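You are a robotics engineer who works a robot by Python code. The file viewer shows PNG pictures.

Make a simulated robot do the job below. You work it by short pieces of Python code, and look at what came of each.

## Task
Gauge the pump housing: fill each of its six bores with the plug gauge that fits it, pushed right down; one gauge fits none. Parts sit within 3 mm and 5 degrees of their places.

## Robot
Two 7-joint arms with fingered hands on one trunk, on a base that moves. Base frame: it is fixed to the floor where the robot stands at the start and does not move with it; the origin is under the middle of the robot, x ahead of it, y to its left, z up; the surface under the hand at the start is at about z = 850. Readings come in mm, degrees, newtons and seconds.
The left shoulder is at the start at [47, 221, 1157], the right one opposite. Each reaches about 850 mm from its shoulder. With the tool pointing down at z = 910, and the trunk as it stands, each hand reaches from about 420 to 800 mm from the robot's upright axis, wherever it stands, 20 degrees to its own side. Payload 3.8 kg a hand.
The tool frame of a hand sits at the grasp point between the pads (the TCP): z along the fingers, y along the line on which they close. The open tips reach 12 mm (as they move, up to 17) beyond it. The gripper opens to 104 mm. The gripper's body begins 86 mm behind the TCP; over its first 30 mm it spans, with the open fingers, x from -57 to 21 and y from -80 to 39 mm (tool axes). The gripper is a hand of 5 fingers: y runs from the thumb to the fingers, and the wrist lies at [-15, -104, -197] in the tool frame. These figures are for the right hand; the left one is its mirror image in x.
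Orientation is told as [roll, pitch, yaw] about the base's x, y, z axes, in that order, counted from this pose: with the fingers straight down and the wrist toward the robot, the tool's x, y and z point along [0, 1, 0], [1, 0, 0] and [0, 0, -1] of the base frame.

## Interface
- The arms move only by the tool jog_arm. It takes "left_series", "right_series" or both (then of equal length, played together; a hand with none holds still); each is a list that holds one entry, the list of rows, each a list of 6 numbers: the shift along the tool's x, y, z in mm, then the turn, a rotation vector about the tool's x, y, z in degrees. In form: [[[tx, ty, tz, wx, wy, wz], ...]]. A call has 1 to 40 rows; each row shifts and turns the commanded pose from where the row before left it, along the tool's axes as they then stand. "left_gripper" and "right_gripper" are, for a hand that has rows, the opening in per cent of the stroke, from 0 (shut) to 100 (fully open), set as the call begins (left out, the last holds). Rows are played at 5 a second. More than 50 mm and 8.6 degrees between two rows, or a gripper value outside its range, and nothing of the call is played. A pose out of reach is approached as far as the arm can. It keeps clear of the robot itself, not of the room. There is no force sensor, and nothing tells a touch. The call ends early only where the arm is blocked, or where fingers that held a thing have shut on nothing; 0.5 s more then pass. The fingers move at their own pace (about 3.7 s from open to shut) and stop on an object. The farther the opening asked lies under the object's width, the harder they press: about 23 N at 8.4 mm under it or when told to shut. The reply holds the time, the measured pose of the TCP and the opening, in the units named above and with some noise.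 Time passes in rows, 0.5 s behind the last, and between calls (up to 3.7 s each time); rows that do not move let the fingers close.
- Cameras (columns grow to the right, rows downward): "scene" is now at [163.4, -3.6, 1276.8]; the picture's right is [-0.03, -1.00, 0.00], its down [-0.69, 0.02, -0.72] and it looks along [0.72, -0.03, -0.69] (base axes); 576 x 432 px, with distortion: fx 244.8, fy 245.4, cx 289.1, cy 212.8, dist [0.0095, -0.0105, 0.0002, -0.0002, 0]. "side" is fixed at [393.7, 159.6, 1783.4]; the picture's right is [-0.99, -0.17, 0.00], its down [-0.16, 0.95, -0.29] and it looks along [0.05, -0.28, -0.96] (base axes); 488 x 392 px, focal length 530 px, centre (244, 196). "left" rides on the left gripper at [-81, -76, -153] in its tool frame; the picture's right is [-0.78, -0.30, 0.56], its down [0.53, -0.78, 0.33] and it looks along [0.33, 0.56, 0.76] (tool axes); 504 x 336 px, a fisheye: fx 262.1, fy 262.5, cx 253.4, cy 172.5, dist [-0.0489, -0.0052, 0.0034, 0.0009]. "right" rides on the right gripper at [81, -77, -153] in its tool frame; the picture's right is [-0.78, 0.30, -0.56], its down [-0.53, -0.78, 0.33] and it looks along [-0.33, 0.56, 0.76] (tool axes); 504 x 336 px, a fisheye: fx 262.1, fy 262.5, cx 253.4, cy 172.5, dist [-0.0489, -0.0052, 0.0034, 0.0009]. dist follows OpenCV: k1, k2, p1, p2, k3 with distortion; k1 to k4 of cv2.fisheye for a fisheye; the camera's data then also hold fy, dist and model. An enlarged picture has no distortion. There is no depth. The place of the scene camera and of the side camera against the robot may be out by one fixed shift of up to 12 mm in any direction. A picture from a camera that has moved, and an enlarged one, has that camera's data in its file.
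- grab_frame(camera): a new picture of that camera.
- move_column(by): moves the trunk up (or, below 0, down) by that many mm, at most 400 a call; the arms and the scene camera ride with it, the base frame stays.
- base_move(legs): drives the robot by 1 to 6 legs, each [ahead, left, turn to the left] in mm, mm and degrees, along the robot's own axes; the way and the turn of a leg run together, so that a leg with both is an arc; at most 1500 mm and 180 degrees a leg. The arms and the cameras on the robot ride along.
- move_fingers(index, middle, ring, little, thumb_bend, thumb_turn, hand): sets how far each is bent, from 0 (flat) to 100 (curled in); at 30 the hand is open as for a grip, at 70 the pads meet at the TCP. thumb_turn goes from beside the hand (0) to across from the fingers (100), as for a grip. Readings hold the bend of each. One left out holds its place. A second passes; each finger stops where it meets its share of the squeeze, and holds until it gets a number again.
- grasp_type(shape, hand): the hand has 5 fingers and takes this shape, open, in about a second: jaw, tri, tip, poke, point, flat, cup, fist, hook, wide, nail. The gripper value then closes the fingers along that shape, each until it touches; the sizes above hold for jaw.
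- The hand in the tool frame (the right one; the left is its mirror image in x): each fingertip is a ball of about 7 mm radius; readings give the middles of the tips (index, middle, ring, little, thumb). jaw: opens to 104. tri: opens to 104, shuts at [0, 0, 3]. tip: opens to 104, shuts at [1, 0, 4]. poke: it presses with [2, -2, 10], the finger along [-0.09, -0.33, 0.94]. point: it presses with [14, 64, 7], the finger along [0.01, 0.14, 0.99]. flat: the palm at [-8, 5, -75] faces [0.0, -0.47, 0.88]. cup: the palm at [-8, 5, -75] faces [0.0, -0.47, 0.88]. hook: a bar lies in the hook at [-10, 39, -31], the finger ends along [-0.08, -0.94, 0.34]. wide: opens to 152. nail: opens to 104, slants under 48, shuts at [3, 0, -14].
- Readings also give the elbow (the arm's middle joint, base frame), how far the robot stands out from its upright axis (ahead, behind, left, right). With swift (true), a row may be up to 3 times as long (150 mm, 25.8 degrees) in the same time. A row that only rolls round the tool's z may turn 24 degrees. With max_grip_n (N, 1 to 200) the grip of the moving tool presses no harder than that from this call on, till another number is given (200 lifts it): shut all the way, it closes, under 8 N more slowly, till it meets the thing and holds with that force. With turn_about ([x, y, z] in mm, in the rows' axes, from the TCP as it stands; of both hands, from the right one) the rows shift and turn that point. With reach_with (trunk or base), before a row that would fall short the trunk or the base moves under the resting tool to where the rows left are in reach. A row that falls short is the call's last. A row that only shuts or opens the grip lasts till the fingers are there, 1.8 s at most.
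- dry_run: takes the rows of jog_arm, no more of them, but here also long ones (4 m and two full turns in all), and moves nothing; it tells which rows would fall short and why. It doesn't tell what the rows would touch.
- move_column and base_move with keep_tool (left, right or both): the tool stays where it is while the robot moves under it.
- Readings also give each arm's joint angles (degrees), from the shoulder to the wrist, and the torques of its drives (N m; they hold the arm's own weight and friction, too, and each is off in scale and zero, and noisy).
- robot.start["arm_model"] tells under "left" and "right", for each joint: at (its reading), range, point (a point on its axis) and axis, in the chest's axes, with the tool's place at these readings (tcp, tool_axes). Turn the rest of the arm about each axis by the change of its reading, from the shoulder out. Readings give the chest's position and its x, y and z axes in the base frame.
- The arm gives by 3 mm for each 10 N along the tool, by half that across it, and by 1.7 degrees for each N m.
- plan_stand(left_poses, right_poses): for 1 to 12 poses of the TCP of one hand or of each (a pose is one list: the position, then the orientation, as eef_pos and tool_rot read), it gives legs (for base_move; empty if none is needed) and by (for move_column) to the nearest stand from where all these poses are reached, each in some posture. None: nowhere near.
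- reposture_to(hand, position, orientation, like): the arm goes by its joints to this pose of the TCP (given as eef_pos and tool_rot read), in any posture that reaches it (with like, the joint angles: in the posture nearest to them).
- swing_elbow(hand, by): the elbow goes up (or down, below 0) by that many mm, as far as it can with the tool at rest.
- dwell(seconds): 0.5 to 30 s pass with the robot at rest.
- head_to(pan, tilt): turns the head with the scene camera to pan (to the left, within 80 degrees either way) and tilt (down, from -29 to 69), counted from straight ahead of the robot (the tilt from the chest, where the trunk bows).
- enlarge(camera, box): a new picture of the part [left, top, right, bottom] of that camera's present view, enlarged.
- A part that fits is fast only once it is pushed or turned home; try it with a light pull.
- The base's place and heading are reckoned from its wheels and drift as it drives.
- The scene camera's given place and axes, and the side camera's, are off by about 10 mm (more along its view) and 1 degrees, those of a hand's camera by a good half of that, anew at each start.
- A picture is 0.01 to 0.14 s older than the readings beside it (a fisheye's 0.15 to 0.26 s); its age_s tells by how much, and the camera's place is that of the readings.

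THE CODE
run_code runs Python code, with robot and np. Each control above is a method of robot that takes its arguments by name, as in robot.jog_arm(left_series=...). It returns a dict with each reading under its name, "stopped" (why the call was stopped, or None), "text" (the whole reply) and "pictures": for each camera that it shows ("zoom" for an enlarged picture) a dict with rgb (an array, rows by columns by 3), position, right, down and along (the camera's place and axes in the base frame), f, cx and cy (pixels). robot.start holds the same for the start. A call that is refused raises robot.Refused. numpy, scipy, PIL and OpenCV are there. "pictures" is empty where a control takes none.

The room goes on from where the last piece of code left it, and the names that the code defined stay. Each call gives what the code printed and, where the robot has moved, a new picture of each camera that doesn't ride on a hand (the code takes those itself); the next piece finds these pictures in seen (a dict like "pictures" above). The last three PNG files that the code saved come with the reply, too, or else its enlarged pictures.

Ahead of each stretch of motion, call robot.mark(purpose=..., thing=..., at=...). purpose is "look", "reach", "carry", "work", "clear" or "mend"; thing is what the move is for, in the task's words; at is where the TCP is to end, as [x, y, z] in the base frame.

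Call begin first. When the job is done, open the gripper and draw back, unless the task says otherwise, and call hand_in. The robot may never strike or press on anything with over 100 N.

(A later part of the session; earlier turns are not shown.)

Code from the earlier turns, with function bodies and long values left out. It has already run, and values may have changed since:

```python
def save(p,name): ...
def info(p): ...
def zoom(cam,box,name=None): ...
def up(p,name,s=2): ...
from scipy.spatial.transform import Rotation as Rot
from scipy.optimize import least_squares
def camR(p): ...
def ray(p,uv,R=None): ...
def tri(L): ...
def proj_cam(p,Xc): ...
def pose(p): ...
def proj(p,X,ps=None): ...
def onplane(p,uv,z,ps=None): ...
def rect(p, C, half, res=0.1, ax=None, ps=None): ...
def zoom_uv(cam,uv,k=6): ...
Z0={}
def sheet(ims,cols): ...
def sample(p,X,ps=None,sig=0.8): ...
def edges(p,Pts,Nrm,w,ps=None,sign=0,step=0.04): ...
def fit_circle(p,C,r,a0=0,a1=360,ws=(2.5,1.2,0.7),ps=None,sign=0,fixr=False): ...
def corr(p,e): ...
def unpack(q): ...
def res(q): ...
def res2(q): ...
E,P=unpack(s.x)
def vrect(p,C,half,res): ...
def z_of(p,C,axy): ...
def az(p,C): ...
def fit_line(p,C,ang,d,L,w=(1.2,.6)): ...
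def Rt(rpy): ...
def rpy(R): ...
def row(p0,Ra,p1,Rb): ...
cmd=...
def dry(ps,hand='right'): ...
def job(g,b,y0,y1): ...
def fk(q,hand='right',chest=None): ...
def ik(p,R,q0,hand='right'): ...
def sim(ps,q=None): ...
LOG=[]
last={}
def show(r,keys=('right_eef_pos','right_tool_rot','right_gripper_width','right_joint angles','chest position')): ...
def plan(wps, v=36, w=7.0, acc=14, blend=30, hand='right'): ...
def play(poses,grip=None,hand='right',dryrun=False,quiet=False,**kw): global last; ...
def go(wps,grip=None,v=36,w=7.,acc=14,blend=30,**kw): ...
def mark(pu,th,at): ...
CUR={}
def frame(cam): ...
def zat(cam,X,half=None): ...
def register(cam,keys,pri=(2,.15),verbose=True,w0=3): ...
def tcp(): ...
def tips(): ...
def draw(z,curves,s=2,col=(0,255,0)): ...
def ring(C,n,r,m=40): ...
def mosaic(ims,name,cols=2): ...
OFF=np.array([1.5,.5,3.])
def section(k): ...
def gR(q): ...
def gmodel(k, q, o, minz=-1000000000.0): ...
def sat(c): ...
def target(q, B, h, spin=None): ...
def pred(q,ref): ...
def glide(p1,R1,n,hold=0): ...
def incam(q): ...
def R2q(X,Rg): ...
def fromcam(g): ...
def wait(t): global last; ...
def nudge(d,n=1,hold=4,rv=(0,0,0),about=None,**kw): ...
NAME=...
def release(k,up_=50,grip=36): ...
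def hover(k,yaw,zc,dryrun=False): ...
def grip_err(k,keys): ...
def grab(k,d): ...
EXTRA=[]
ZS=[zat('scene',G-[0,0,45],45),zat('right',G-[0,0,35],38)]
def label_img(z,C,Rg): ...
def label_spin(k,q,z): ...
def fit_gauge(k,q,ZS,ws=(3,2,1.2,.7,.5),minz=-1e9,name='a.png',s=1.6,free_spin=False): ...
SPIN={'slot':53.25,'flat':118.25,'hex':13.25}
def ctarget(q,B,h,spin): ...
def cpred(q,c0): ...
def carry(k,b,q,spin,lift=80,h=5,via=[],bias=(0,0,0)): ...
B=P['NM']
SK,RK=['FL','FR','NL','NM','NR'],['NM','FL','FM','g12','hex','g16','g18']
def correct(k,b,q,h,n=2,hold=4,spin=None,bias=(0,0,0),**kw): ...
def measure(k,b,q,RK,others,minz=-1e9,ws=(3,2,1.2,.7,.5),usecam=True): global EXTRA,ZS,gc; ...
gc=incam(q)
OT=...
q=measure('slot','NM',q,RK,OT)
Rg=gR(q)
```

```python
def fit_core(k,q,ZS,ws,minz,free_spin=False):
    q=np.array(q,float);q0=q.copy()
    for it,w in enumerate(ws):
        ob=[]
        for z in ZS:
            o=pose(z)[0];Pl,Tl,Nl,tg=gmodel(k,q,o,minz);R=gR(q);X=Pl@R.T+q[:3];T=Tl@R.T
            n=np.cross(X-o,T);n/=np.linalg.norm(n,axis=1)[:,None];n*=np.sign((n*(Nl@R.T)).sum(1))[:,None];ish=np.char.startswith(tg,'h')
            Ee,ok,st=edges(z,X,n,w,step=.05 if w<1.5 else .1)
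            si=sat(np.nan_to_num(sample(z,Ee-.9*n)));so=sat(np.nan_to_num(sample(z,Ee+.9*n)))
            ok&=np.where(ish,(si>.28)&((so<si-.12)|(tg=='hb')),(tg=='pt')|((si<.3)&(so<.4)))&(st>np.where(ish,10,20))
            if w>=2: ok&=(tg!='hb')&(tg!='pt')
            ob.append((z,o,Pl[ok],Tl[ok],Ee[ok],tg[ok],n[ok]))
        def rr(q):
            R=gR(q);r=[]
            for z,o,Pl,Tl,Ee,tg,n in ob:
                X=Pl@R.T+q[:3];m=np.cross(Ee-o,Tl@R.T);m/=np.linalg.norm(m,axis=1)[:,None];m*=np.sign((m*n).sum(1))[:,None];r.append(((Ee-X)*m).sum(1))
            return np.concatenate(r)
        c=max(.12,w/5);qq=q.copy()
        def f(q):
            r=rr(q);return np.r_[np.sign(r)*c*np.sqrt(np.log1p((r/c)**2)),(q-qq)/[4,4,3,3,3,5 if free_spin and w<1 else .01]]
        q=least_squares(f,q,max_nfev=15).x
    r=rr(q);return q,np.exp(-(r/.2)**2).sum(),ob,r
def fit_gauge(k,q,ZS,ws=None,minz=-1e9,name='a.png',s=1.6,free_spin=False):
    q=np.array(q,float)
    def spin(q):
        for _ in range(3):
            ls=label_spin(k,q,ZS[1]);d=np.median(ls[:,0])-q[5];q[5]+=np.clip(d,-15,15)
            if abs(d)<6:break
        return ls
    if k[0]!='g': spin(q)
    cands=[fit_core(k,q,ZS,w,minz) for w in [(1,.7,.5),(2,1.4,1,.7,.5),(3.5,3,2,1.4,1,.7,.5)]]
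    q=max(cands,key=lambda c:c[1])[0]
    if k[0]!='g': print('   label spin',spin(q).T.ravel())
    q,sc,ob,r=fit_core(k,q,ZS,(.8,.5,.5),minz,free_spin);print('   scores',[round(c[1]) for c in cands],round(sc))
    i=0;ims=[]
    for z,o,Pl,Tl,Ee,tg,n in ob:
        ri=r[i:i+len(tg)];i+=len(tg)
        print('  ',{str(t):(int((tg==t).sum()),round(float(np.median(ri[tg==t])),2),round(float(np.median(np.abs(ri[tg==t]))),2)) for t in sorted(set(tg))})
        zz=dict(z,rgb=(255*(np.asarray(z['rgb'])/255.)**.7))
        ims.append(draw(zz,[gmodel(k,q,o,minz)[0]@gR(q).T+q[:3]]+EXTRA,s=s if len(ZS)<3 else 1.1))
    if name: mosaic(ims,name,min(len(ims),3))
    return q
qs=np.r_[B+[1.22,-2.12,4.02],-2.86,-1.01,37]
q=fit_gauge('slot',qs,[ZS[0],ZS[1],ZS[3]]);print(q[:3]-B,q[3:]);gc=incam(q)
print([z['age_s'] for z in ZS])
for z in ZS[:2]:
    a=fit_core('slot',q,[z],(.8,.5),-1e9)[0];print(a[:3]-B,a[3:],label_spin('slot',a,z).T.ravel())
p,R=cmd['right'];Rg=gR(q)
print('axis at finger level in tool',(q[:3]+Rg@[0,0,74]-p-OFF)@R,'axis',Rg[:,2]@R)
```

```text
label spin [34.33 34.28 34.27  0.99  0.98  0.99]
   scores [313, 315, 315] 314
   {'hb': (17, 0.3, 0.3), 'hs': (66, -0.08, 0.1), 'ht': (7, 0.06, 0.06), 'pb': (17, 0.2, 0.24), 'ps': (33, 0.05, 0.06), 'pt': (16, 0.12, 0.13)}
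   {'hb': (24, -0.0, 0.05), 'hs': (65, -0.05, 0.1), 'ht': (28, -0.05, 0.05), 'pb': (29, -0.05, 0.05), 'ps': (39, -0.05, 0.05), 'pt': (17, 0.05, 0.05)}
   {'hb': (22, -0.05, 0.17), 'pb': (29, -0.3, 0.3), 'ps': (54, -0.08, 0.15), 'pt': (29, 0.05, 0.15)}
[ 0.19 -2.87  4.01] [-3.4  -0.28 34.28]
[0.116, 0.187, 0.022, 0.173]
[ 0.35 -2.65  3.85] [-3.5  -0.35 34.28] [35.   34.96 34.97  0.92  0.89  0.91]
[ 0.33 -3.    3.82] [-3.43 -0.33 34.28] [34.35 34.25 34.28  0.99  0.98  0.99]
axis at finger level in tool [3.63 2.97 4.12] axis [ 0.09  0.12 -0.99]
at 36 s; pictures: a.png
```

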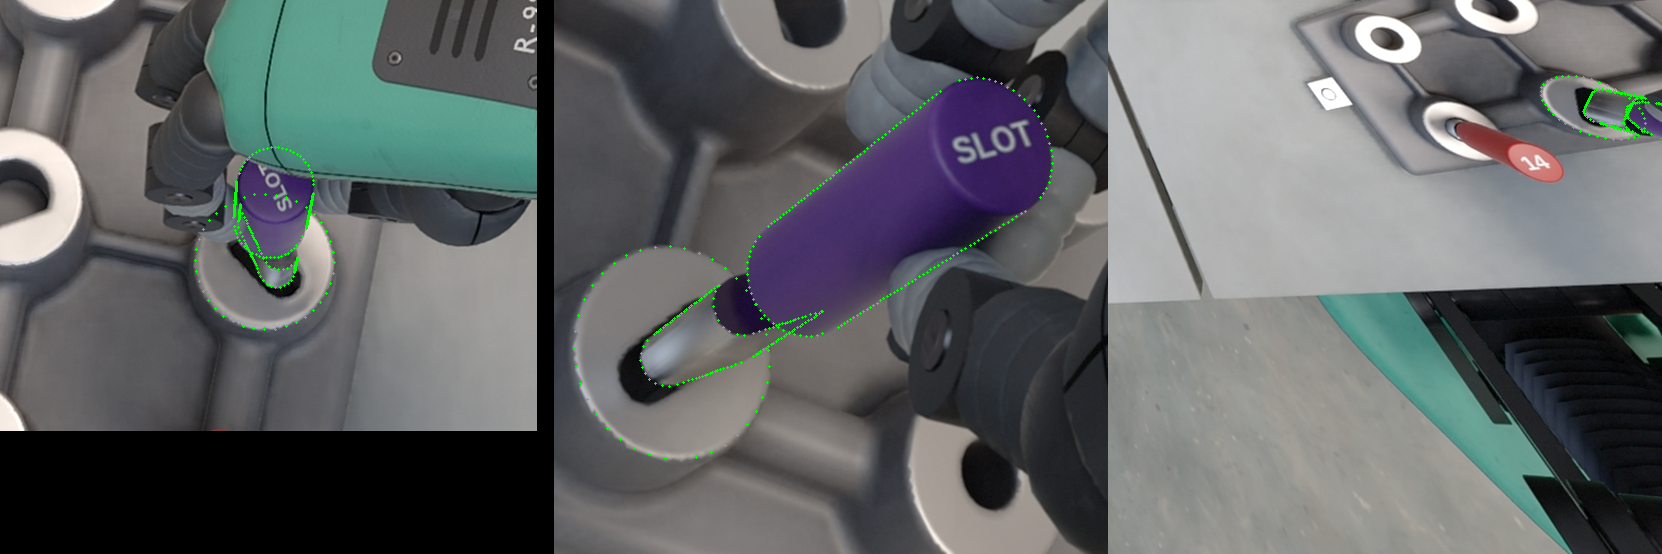

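```python
q=correct('slot','NM',q,2.2,n=4,hold=4)
OT={'side':['FL','FM','NM','hex','g16','g18','flat'],'scene':['FL','NL','NM','NR','g12']}
q=measure('slot','NM',q,RK,OT)
```

```text
rows 8 cmd [396.09 -45.52 968.17] [ 4.94 -6.63 11.53]
t 37.4 stopped None | eef_pos [395.5, -46.8, 967.6] | tool_rot [5.0, -6.7, 11.4] | gripper_width 8.3 | joint angles [95.2, 51.7, -89.6, 142.2, -134.6, 78.7, -95.2] | chest position [8.2, 0.4, 1160.9]
[[11.3, 14.9, 4.4], [-9.7, 5.1, 1.5], [-25.0, -4.3, -65.8], [-37.3, -4.9, -69.9], [-2.7, -8.2, 0.7]] [12.56, -1.25, 7.01, 0.26, -0.79, -0.16, 0.22]
right reg [ 0.32  0.07 -0.9   0.1  -0.03  0.04] {'NM': 0.12, 'FL': 0.02, 'FM': 0.22, 'g12': 0.04, 'hex': 0.05, 'g16': 0.01, 'g18': 0.05}
side reg [ 0.3  -0.58  0.39  0.04  0.02  0.  ] {'FL': 0.07, 'FM': 0.08, 'NM': 0.11, 'hex': 0.01, 'g16': 0.01, 'g18': 0.07, 'flat': 0.06}
scene reg [ 0.07  0.25  0.08 -0.01  0.01 -0.03] {'NL': 0.01, 'NM': 0.04, 'NR': 0.03, 'g12': 0.01}
   label spin [53.81 53.72 53.75  0.99  0.97  0.99]
   scores [344, 343, 341] 346
   {'hb': (19, 0.05, 0.05), 'hs': (70, 0.0, 0.05), 'ht': (24, 0.1, 0.12), 'pb': (27, -0.1, 0.1), 'ps': (34, -0.15, 0.2), 'pt': (10, -0.12, 0.15)}
   {'hb': (26, -0.02, 0.05), 'hs': (59, 0.0, 0.05), 'ht': (29, -0.05, 0.05), 'pb': (29, 0.05, 0.05), 'ps': (28, -0.15, 0.15), 'pt': (17, 0.1, 0.1)}
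   {'hb': (26, 0.05, 0.15), 'hs': (47, 0.2, 0.2), 'pb': (29, -0.2, 0.2), 'ps': (44, 0.18, 0.21), 'pt': (21, 0.15, 0.15)}
tip-bore [-0.3   0.7   2.54] tilt,spin [ 0.73 -0.17 53.75] in cam [-41.96  65.47 241.41] meas-cmd [-0.59 -1.28 -0.57]
at 37 s; pictures: scene, side, a.png
```

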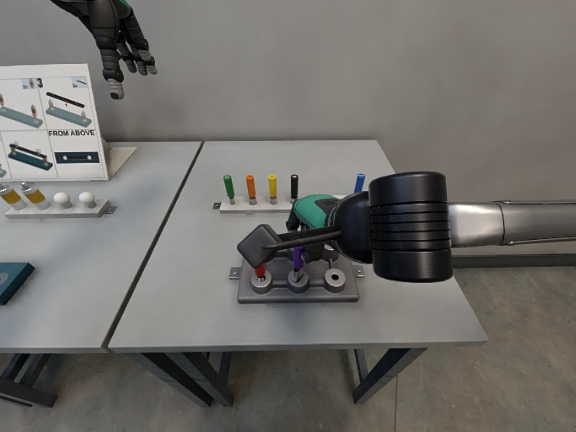

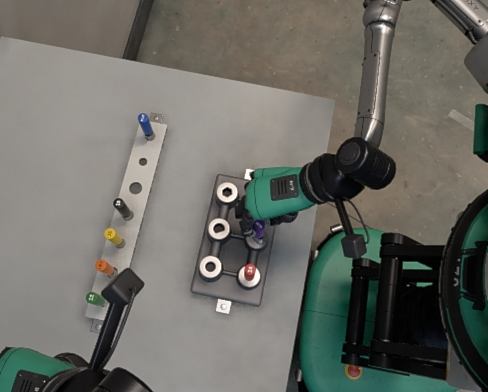

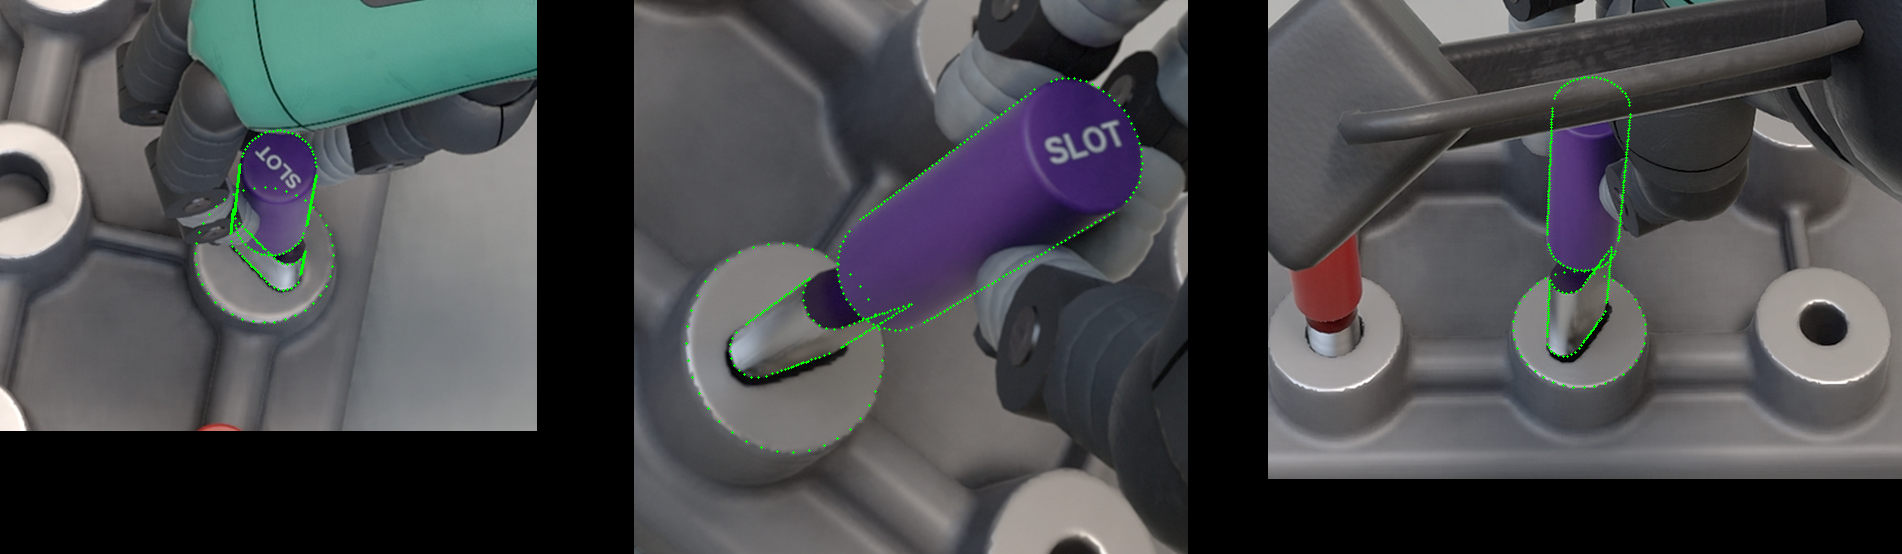

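```python
mark('work',NAME['slot'],cmd['right'][0]-[0,0,22])
nudge([.35,-.75,-1.7],n=2,hold=3)
q=measure('slot','NM',q,RK,OT)
```

```text
rows 5 cmd [396.44 -46.27 966.47] [ 4.94 -6.63 11.53]
t 38.5 stopped None | eef_pos [396.5, -47.3, 965.2] | tool_rot [5.0, -6.7, 11.4] | gripper_width 8.4 | joint angles [95.0, 51.7, -89.8, 142.1, -135.0, 78.6, -95.2] | chest position [8.2, 0.5, 1160.9]
right reg [ 1.23 -0.36 -0.6   0.05  0.01 -0.04] {'NM': 0.05, 'FL': 0.04, 'FM': 0.07, 'g12': 0.04, 'hex': 0.0, 'g16': 0.02, 'g18': 0.01}
side reg [ 0.22 -0.61  0.4   0.05  0.02  0.  ] {'FL': 0.09, 'FM': 0.06, 'NM': 0.13, 'hex': 0.01, 'g16': 0.01, 'g18': 0.07, 'flat': 0.07}
scene reg [ 0.09  0.29  0.04 -0.02  0.   -0.03] {'NL': 0.03, 'NM': 0.05, 'NR': 0.02, 'g12': 0.01}
   label spin [51.58 51.52 51.53  0.98  0.97  0.98]
   scores [338, 334, 335] 337
   {'hb': (20, -0.04, 0.06), 'hs': (71, -0.09, 0.1), 'ht': (27, -0.0, 0.13), 'pb': (26, -0.12, 0.18), 'ps': (30, 0.28, 0.29), 'pt': (14, -0.22, 0.24)}
   {'hb': (26, -0.05, 0.05), 'hs': (61, -0.05, 0.1), 'ht': (28, -0.08, 0.08), 'pb': (28, -0.04, 0.04), 'ps': (30, -0.15, 0.15), 'pt': (17, 0.1, 0.1)}
   {'hb': (27, -0.05, 0.15), 'hs': (42, 0.15, 0.16), 'pb': (29, -0.24, 0.24), 'ps': (46, 0.01, 0.06), 'pt': (22, 0.1, 0.1)}
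tip-bore [-0.32  1.54  1.01] tilt,spin [ 0.96  0.1  51.53] in cam [-42.46  65.17 240.76] meas-cmd [ 0.06 -1.03 -1.27]
at 39 s; pictures: scene, side, a.png
```

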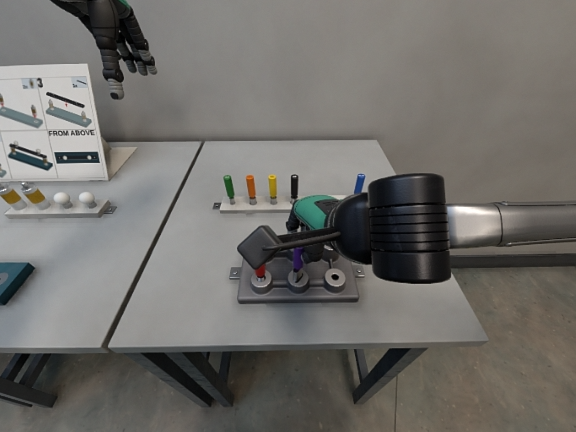

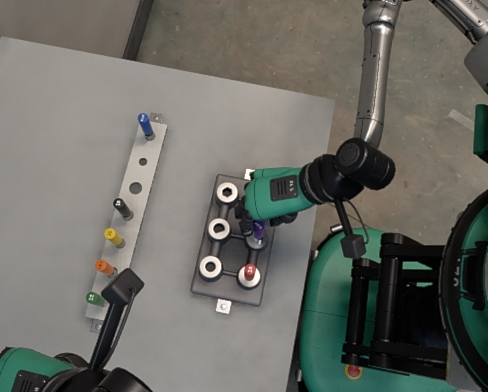

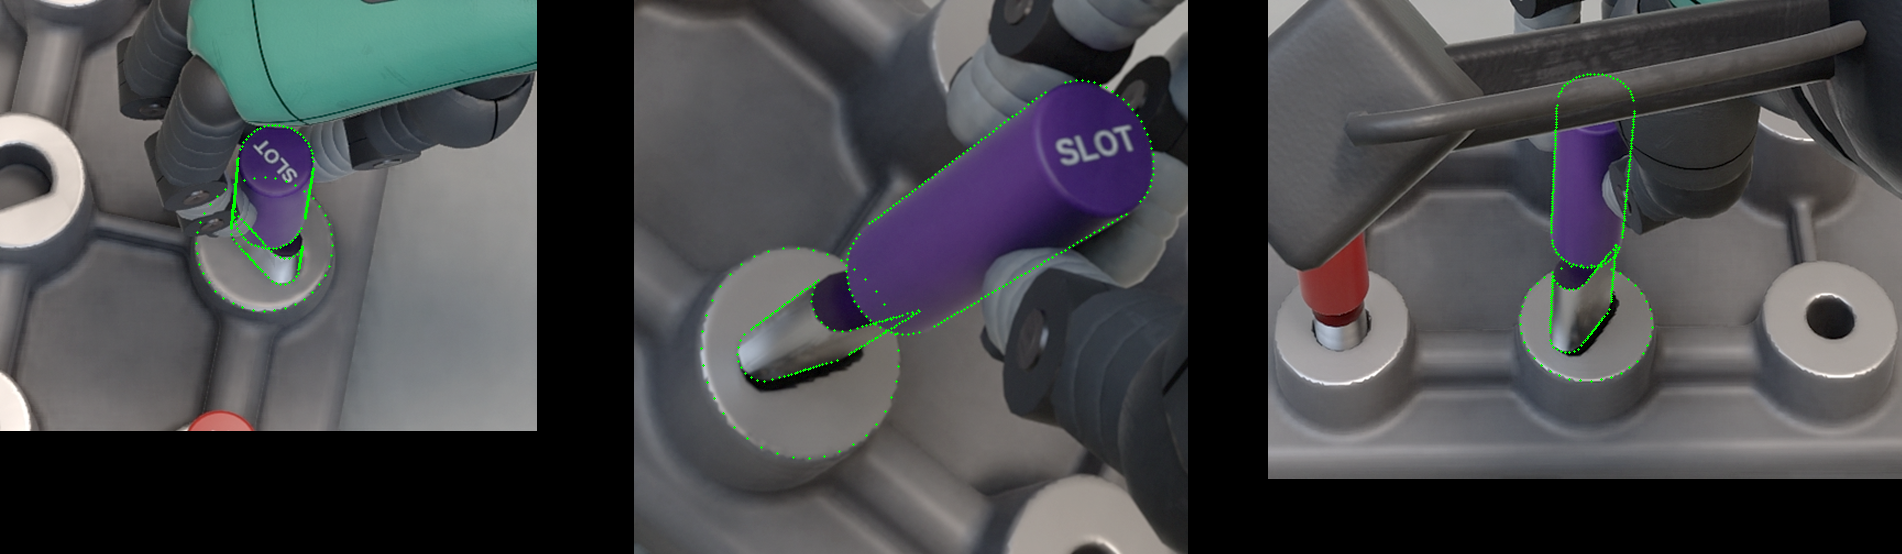

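```python
TIPC=np.array([-41.27,63.48,244.66])
def armerr():
    o,R=CUR['right']['cpose'];p,Rc=cmd['right'];e=o+R@TIPC-(p+Rc@[0,0,78]+OFF);print('arm error at tip',e);return e
armerr()
nudge([.3,-1.5,-1.5],n=3,hold=2,rv=(0,0,2.2),about=q[:3])
print(last['right_fingertips'],last['right_joint torques'])
q=measure('slot','NM',q,RK,OT,minz=B[2]+1.5);armerr()
```

```text
arm error at tip [-1.42 -1.89 -1.12]
rows 5 cmd [397.04 -47.83 964.97] [ 4.94 -6.63 13.73]
t 39.6 stopped None | eef_pos [396.1, -50.1, 964.2] | tool_rot [5.0, -6.6, 13.5] | gripper_width 8.2 | joint angles [94.8, 53.1, -89.9, 142.1, -134.7, 76.2, -97.8] | chest position [8.1, 0.4, 1160.9]
[[11.3, 14.9, 4.4], [-10.0, 6.1, 1.6], [-25.0, -4.3, -65.8], [-37.3, -4.9, -69.9], [-0.9, -8.5, 0.5]] [12.26, -1.28, 6.82, 0.09, -0.65, -0.26, 0.19]
right reg [ 0.81  0.32 -2.02  0.01  0.02 -0.05] {'NM': 0.06, 'FL': 0.03, 'FM': 0.13, 'g12': 0.09, 'hex': 0.06, 'g16': 0.03, 'g18': 0.04}
side reg [ 0.18 -0.72  0.55  0.06  0.02 -0.01] {'FL': 0.13, 'FM': 0.08, 'NM': 0.29, 'hex': 0.02, 'g16': 0.02, 'g18': 0.06, 'flat': 0.11}
scene reg [ 0.22 -0.02  0.15  0.02  0.02 -0.02] {'NL': 0.04, 'NM': 0.02, 'NR': 0.03, 'g12': 0.01}
   label spin [48.02 47.98 47.97  0.98  0.97  0.99]
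   scores [306, 308, 307] 307
   {'hb': (20, -0.02, 0.05), 'hs': (67, -0.0, 0.05), 'ht': (28, 0.01, 0.1), 'ps': (32, -0.12, 0.27), 'pt': (13, -0.25, 0.25)}
   {'hb': (26, -0.05, 0.1), 'hs': (64, -0.05, 0.06), 'ht': (28, -0.05, 0.08), 'ps': (36, -0.1, 0.1), 'pt': (17, 0.1, 0.1)}
   {'hb': (26, -0.15, 0.18), 'hs': (38, 0.25, 0.25), 'ps': (43, 0.05, 0.05), 'pt': (24, 0.05, 0.05)}
tip-bore [-0.2   0.27 -0.65] tilt,spin [ 1.11  0.16 47.98] in cam [-43.45  64.8  240.69] meas-cmd [-0.94 -2.27 -0.77]
arm error at tip [-1.33 -2.72 -1.  ]
at 40 s; pictures: scene, side, a.png
```

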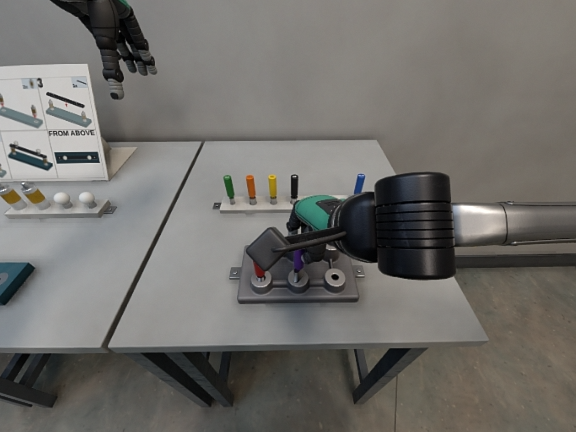

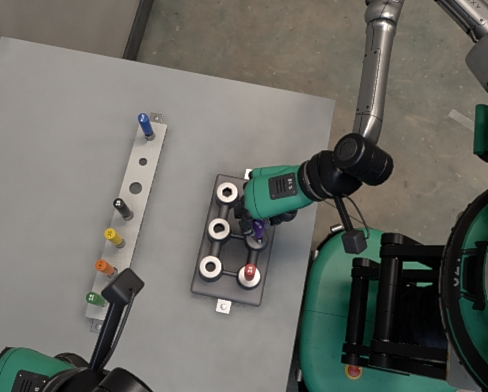

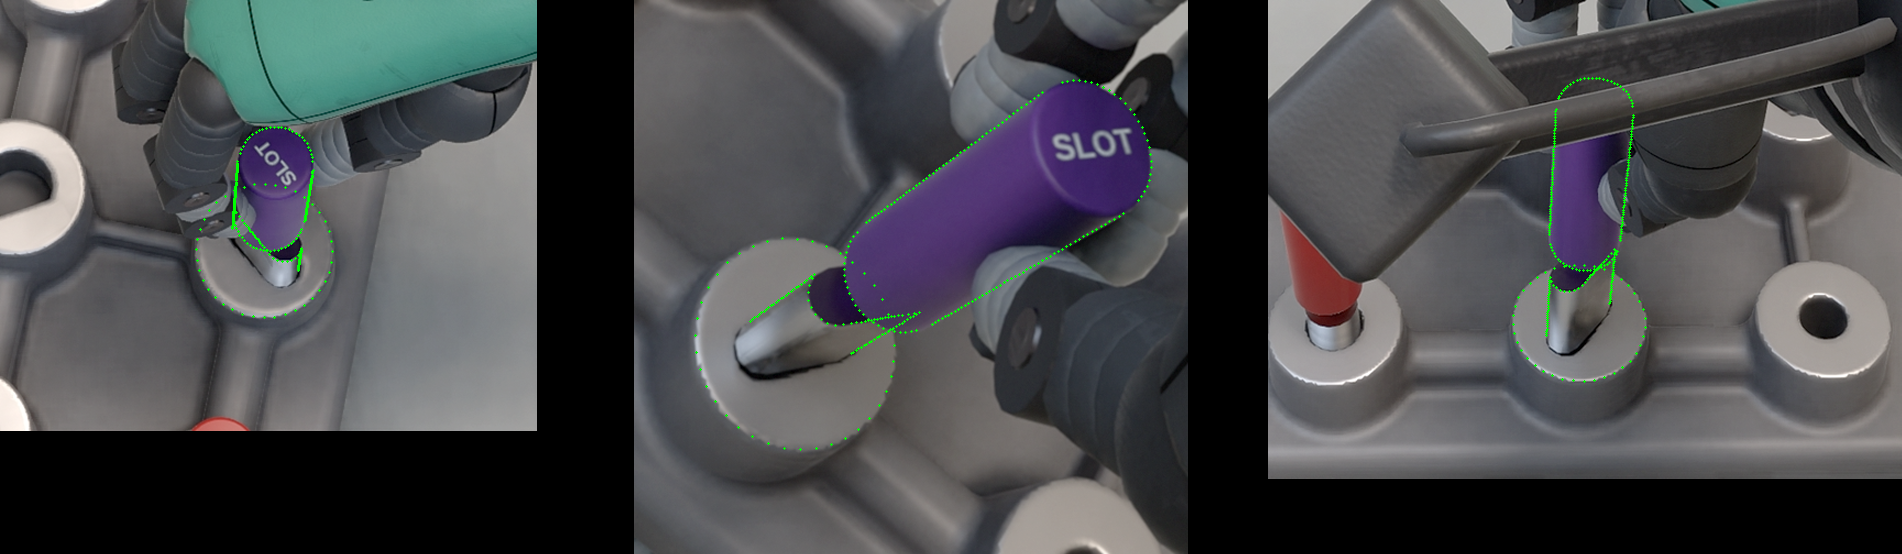

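```python
def push(ds,dxy=(0,0),turn=0,about=None):
    p,R=cmd['right'];ps=[]
    for i,d in enumerate(ds):
        t=min(1,(i+1)/2);Rd=Rot.from_euler('z',turn*t,degrees=True).as_matrix();arm=np.zeros(3) if about is None else p+OFF-about
        ps.append((p+np.r_[np.array(dxy)*min(1,(i+1)/4),-d]+Rd@arm-arm,Rd@R))
    play(ps);print(last['right_fingertips'],last['right_joint torques'])
push([1,2.5,5,8],dxy=(0,.5),turn=5,about=q[:3])
q=measure('slot','NM',q,RK,OT,minz=B[2]+1.5);armerr()
```

```text
rows 4 cmd [397.67 -47.42 956.97] [ 4.94 -6.63 18.73]
t 40.7 stopped None | eef_pos [398.2, -49.2, 956.9] | tool_rot [4.9, -6.5, 18.6] | gripper_width 8.1 | joint angles [93.8, 55.5, -90.6, 141.6, -134.4, 70.5, -103.7] | chest position [8.2, 0.5, 1160.9]
[[11.3, 14.9, 4.4], [-10.0, 6.1, 1.6], [-25.0, -4.3, -65.8], [-37.3, -4.9, -69.9], [-1.3, -9.6, 1.4]] [12.12, -0.51, 7.11, 0.38, -0.79, -0.39, 0.21]
right reg [ 1.71  1.82  0.54 -0.    0.09 -0.04] {'NM': 0.03, 'FL': 0.06, 'g12': 0.05, 'hex': 0.05, 'g16': 0.02, 'g18': 0.01}
side reg [ 0.14 -0.7   0.56  0.06  0.01 -0.01] {'FL': 0.14, 'FM': 0.08, 'NM': 0.34, 'hex': 0.03, 'g16': 0.02, 'g18': 0.06, 'flat': 0.12}
scene reg [ 0.08  0.38  0.11 -0.03  0.01 -0.03] {'FL': 0.04, 'NL': 0.07, 'NM': 0.06, 'NR': 0.02, 'g12': 0.02}
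   label spin [53.35 53.27 53.31  0.98  0.97  0.98]
   scores [246, 246, 245] 244
   {'hb': (17, 0.19, 0.19), 'hs': (67, -0.01, 0.09), 'ht': (25, -0.05, 0.1), 'ps': (36, -0.06, 0.19), 'pt': (14, -0.01, 0.06)}
   {'hb': (25, -0.05, 0.1), 'hs': (61, -0.0, 0.05), 'ht': (28, 0.05, 0.05), 'ps': (20, -0.05, 0.08), 'pt': (17, 0.05, 0.05)}
   {'hb': (23, 0.35, 0.35), 'hs': (8, -0.3, 0.3), 'ps': (22, -0.05, 0.05), 'pt': (18, 0.4, 0.4)}
tip-bore [ 0.33  0.2  -7.17] tilt,spin [ 0.74 -0.19 53.31] in cam [-43.    64.96 241.19] meas-cmd [ 0.53 -1.78 -0.07]
arm error at tip [-1.03 -2.93  0.68]
at 41 s; pictures: scene, side, a.png
```

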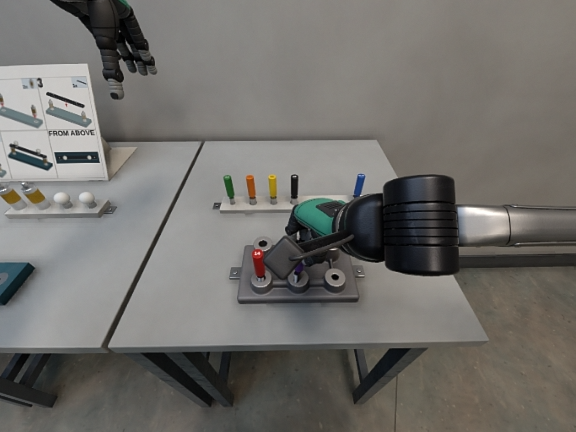

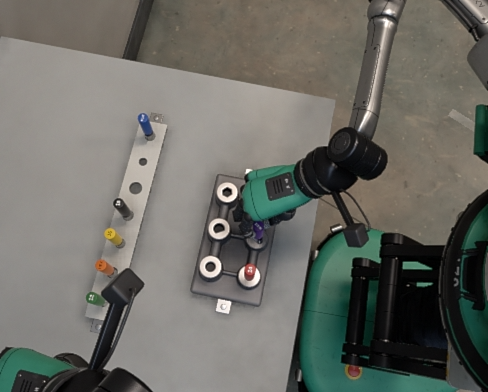

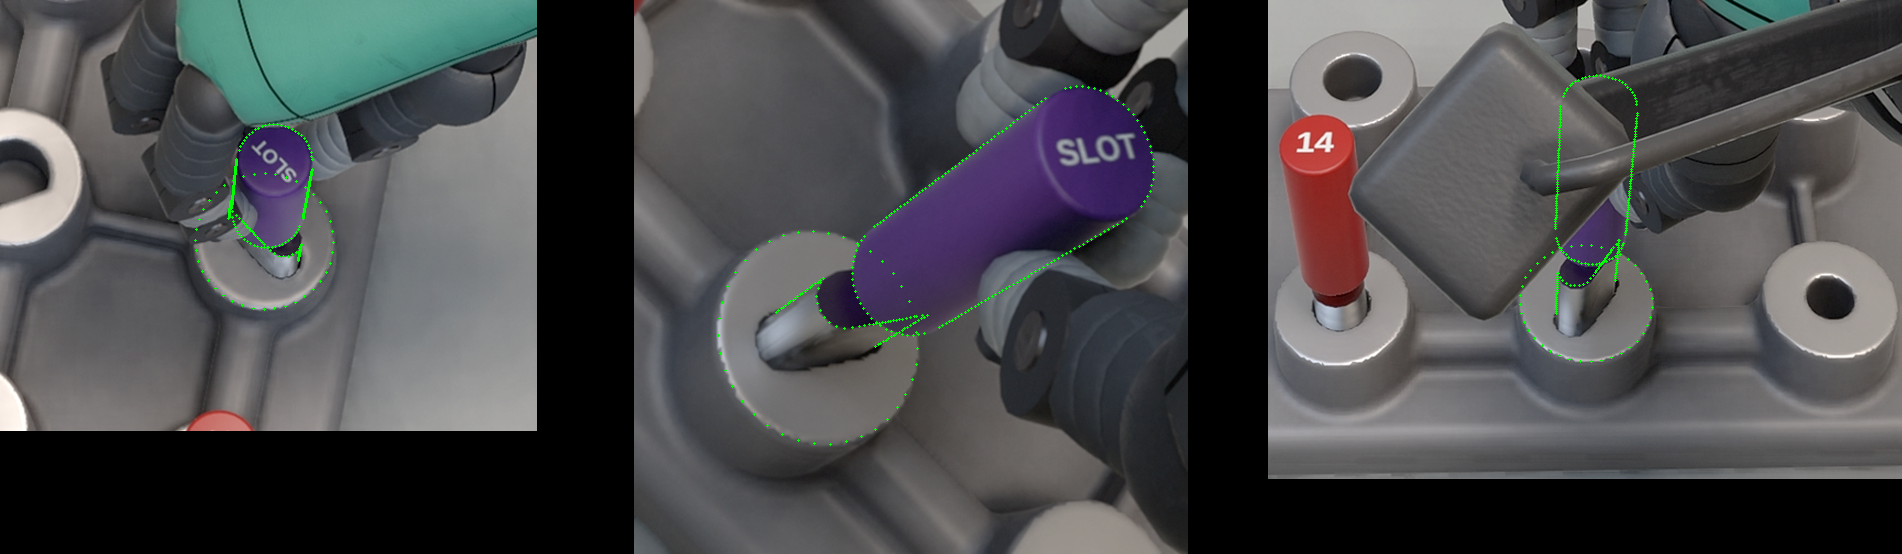

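```python
push([3,7,10.5,13,14.5,14.5],dxy=(0,.5))
OT={'side':['FL','FM','hex','g16','g18','flat'],'scene':['FL','NL','NR','g12']}
q=measure('slot','NM',q,RK,OT,minz=B[2]+1.5);armerr()
```

```text
rows 6 cmd [397.67 -46.92 942.47] [ 4.94 -6.63 18.73]
t 42.1 stopped None | eef_pos [397.9, -47.4, 943.5] | tool_rot [5.0, -6.8, 18.6] | gripper_width 8.6 | joint angles [92.1, 55.2, -91.9, 141.4, -137.6, 69.8, -102.8] | chest position [7.6, 0.9, 1161.3]
[[11.3, 14.9, 4.4], [-10.0, 6.1, 1.6], [-25.0, -4.3, -65.8], [-37.3, -4.9, -69.9], [-0.5, -8.7, 1.5]] [9.85, -1.03, 4.63, 0.23, -0.03, -0.05, 0.06]
right reg [ 0.88  0.64 -0.22 -0.09  0.09  0.08] {'NM': 0.17, 'FL': 0.02, 'FM': 0.39, 'g12': 0.09, 'hex': 0.06, 'g16': 0.05, 'g18': 0.07}
side reg [-0.18 -0.34 -0.07  0.02 -0.01  0.01] {'FL': 0.05, 'FM': 0.07, 'hex': 0.03, 'g16': 0.01, 'g18': 0.07, 'flat': 0.03}
scene reg [ 0.14  0.01  0.2   0.02  0.02 -0.02] {'FL': 0.08, 'NL': 0.06, 'NR': 0.03, 'g12': 0.01}
   label spin [53.52 53.46 53.48  0.98  0.97  0.98]
   scores [231, 232, 232] 230
   {'hb': (15, -0.0, 0.05), 'hs': (65, -0.05, 0.05), 'ht': (25, 0.0, 0.2), 'ps': (14, -0.02, 0.29), 'pt': (12, -0.15, 0.25)}
   {'hb': (26, -0.0, 0.05), 'hs': (66, -0.0, 0.05), 'ht': (29, -0.05, 0.05), 'ps': (5, 0.0, 0.15), 'pt': (15, 0.05, 0.05)}
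   {'hb': (16, -0.2, 0.2), 'hs': (4, -0.25, 0.25), 'ht': (25, -0.05, 0.15), 'ps': (5, -0.35, 0.35), 'pt': (14, -0.05, 0.1)}
tip-bore [  0.12  -0.03 -19.56] tilt,spin [-0.2  -0.27 53.48] in cam [-41.47  65.56 241.06] meas-cmd [ 0.23 -0.48  1.03]
arm error at tip [-1.57 -2.15  2.2 ]
at 42 s; pictures: scene, side, a.png
```

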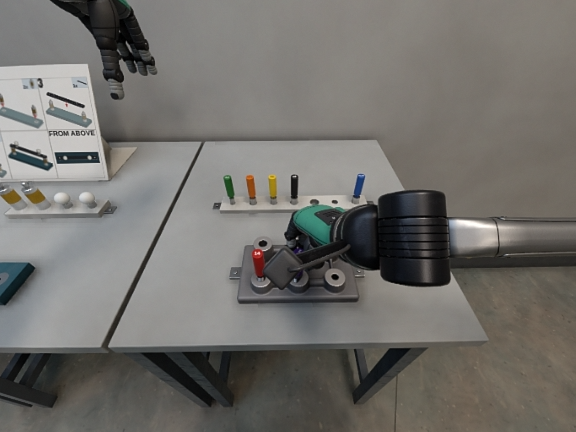

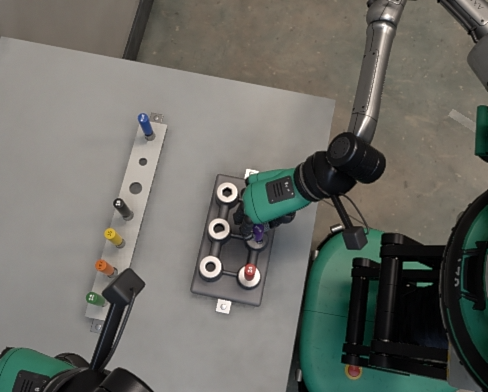

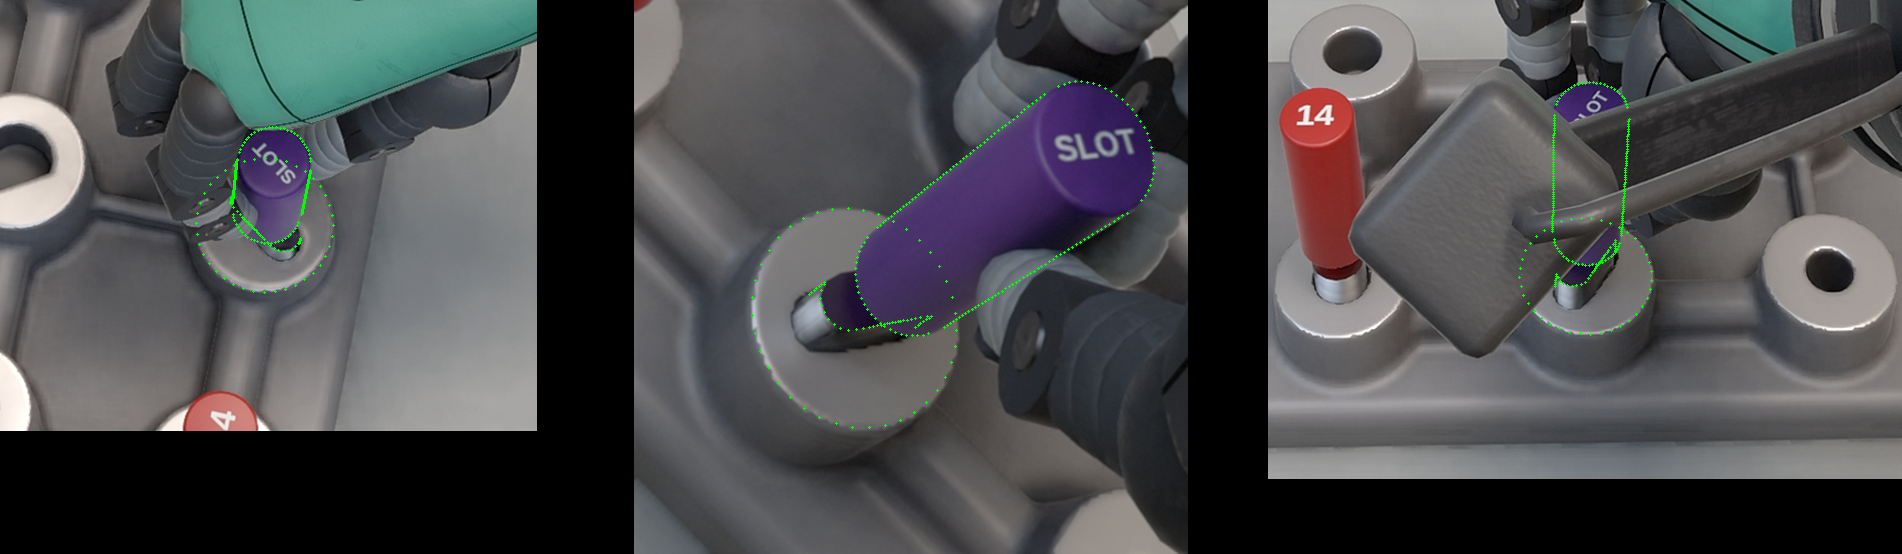

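```python
release('slot',up_=52)
qj=np.array(last['right_joint angles'])
for y in (-20,0,20,35,50):
    a,e=ik(P['NR']+[0,0,78],Rt([0,0,y]),qj);print(y,a.round(0),round(e,1))
for y in (10,20,30,40):
    a,e=ik(P['g12']-[0,0,17],Rt([0,0,y]),qj);print('g12',y,a.round(0),round(e,1),dry(job('g12','NR',y,40)).split('\n')[0])
```

```text
rows 5 cmd [397.67 -46.92 994.47] [ 4.94 -6.63 18.73]
t 44.6 stopped None | eef_pos [395.5, -49.1, 993.2] | tool_rot [4.8, -6.7, 18.6] | gripper_width 36.1 | joint angles [97.4, 55.5, -85.9, 142.0, -126.6, 73.2, -105.4] | chest position [8.1, 1.0, 1161.2]
-20 [  98.   47.  -89.  137. -124.  103.  -74.] 0.0
0 [  98.   56.  -88.  141. -125.   88.  -95.] 0.0
20 [  97.   64.  -88.  141. -121.   72. -118.] 0.0
35 [  96.   67.  -87.  138. -112.   62. -138.] 0.0
50 [  94.   69.  -84.  134. -101.   57. -161.] 0.0
g12 10 [  93.   -1.  -89.   57. -124.   65. -125.] 0.0 every row is in reach
g12 20 [  92.    1.  -88.   58. -120.   60. -137.] 0.0 every row is in reach
g12 30 [  91.    3.  -85.   57. -115.   57. -151.] 0.0 every row is in reach
g12 40 [  90.    3.  -82.   55. -109.   55. -167.] 0.0 every row is in reach
at 45 s; pictures: scene, side
```

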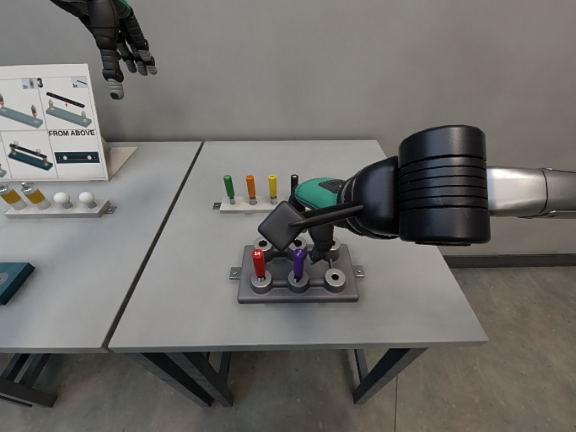

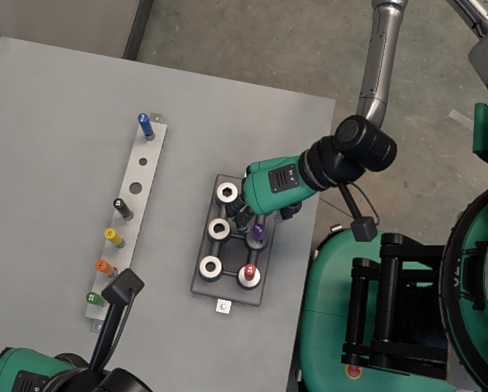

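```python
o=[0,-3,28]
t=hover('g12',o,1005,True);print(t)
if t.startswith('every'):
    hover('g12',o,1005)
    up(frame('right'),'b.png')
    print(last['right_fingertips'])
```

```text
every row is in reach
right fingertips at the last pose, as now bent (base frame): [[655.0, 128.0, 963.0], [662.0, 112.0, 963.0], [637.0, 81.0, 1021.0], [643.0, 71.0, 1027.0], [612.0, 95.0, 961.0]]
rows 16 cmd [636.23 108.8  966.27] [-0. -3. 28.]
t 47.9 stopped None | eef_pos [636.1, 107.0, 965.7] | tool_rot [-0.1, -3.2, 28.1] | gripper_width 36.1 | joint angles [95.7, 5.6, -87.4, 63.2, -114.9, 57.1, -144.2] | chest position [8.2, -0.3, 1163.0]
[[8.6, 26.4, 4.1], [-9.3, 25.4, 4.3], [-23.7, -7.5, -56.4], [-36.0, -7.8, -61.7], [0.4, -27.4, 2.8]]
at 48 s; pictures: scene, side, b.png
```

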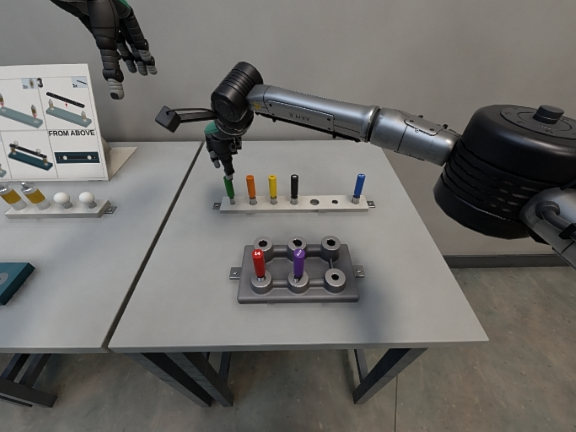

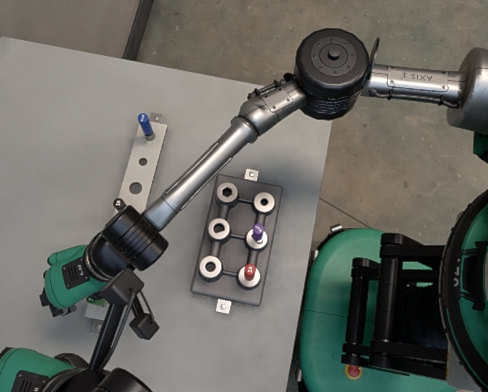

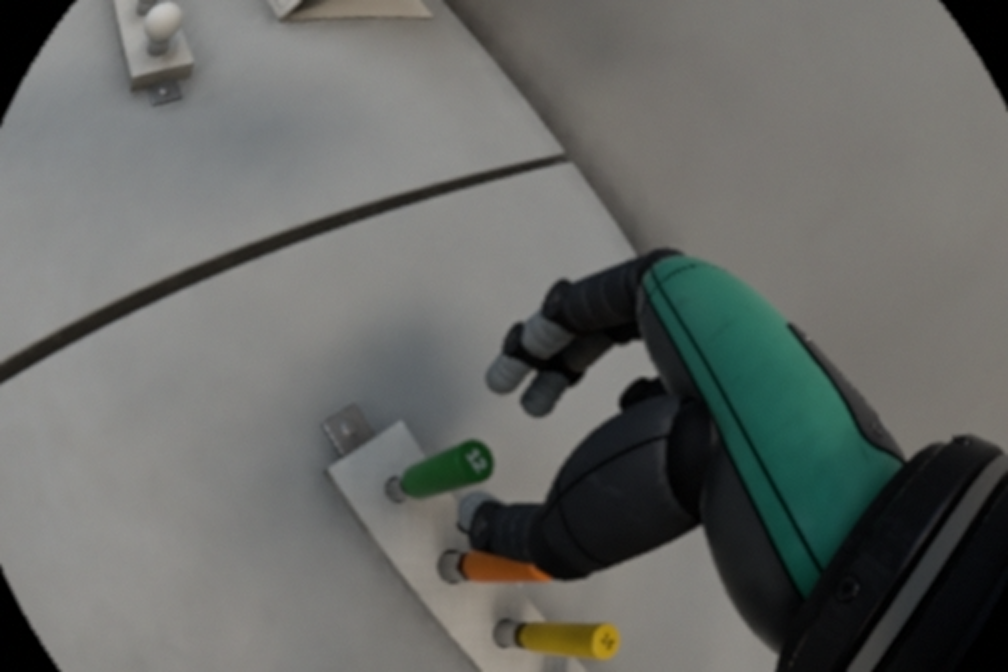

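```python
X=grip_err('g12',['g12','g16'])
def grab(k,d,grip=6):
    p,R=cmd['right'];d=np.array(d,float);mark('reach',NAME[k],p+d)
    play([(p+np.r_[d[:2],d[2]*t],R) for t in (.15,.45,.75,.93,1)],grip=31,max_grip_n=200)
    play([cmd['right']]*2,grip=grip);print(last['right_fingertips'],last['right_bend'])
G=P['g12'];d=G-[0,0,14]-X
assert np.abs(d[:2]).max()<3.5 and abs(d[2]+38)<3
grab('g12',d)
register('scene',['FM','FR','NL','NM','NR','hex','g16','g18','flat']);register('right',['g16'])
EXTRA=[];ZS=[zat('scene',G-[0,0,45],45),zat('right',G-[0,0,35],38)]
q=fit_gauge('g12',np.r_[G-[0,0,91],0,0,-1.7],ZS,minz=868);gc=incam(q);print(q[:3]-G,q[3:],gc[0])
```

```text
right reg [ 0.14  0.39  1.2   0.01 -0.02 -0.03] {'g12': 0.01, 'g16': 0.01}
grip centre - top [ 2.52  0.54 23.9 ]  grip centre - cmd [ 3.72 -0.06  2.9 ]
rows 5 cmd [633.7  108.26 928.37] [-0. -3. 28.]
t 49.3 stopped None | eef_pos [632.6, 108.7, 926.4] | tool_rot [-0.1, -3.2, 28.1] | gripper_width 32.8 | joint angles [92.7, 5.9, -89.7, 64.0, -117.8, 54.1, -141.8] | chest position [8.2, -0.2, 1163.0]
rows 2 cmd [633.7  108.26 928.37] [-0. -3. 28.]
t 51.0 stopped None | eef_pos [632.8, 108.5, 926.3] | tool_rot [-0.1, -3.2, 28.1] | gripper_width 14.1 | joint angles [92.7, 5.9, -89.7, 64.0, -117.8, 54.1, -141.8] | chest position [8.3, -0.2, 1163.0]
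[[8.1, 9.6, 1.4], [-9.6, 13.6, 4.0], [-24.9, -7.1, -63.1], [-35.7, -7.9, -69.0], [0.7, -10.9, 0.8]] [70.0, 65.0, 100.0, 100.0, 65.0, 100.0]
scene reg [ 0.05 -0.06  0.32  0.02  0.03 -0.01] {'FM': 0.14, 'FR': 0.14, 'NL': 0.04, 'NM': 0.09, 'NR': 0.07, 'hex': 0.05, 'g16': 0.05, 'g18': 0.12, 'flat': 0.02}
right reg [ 0.85  0.12  0.59 -0.01 -0.02  0.01] {'g16': 0.0}
   scores [171, 170, 170] 171
   {'hb': (25, -0.13, 0.13), 'hs': (50, -0.18, 0.18), 'ht': (2, -0.11, 0.11), 'ps': (25, -0.08, 0.17), 'pt': (27, 0.22, 0.22)}
   {'hb': (22, -0.15, 0.15), 'hs': (47, -0.14, 0.14), 'ht': (28, -0.04, 0.05), 'ps': (22, -0.01, 0.01), 'pt': (26, -0.01, 0.04)}
[ -0.33  -0.89 -89.81] [-0.39 -0.25 -1.7 ] [-39.2   64.81 242.35]
at 51 s; pictures: scene, side, a.png
```

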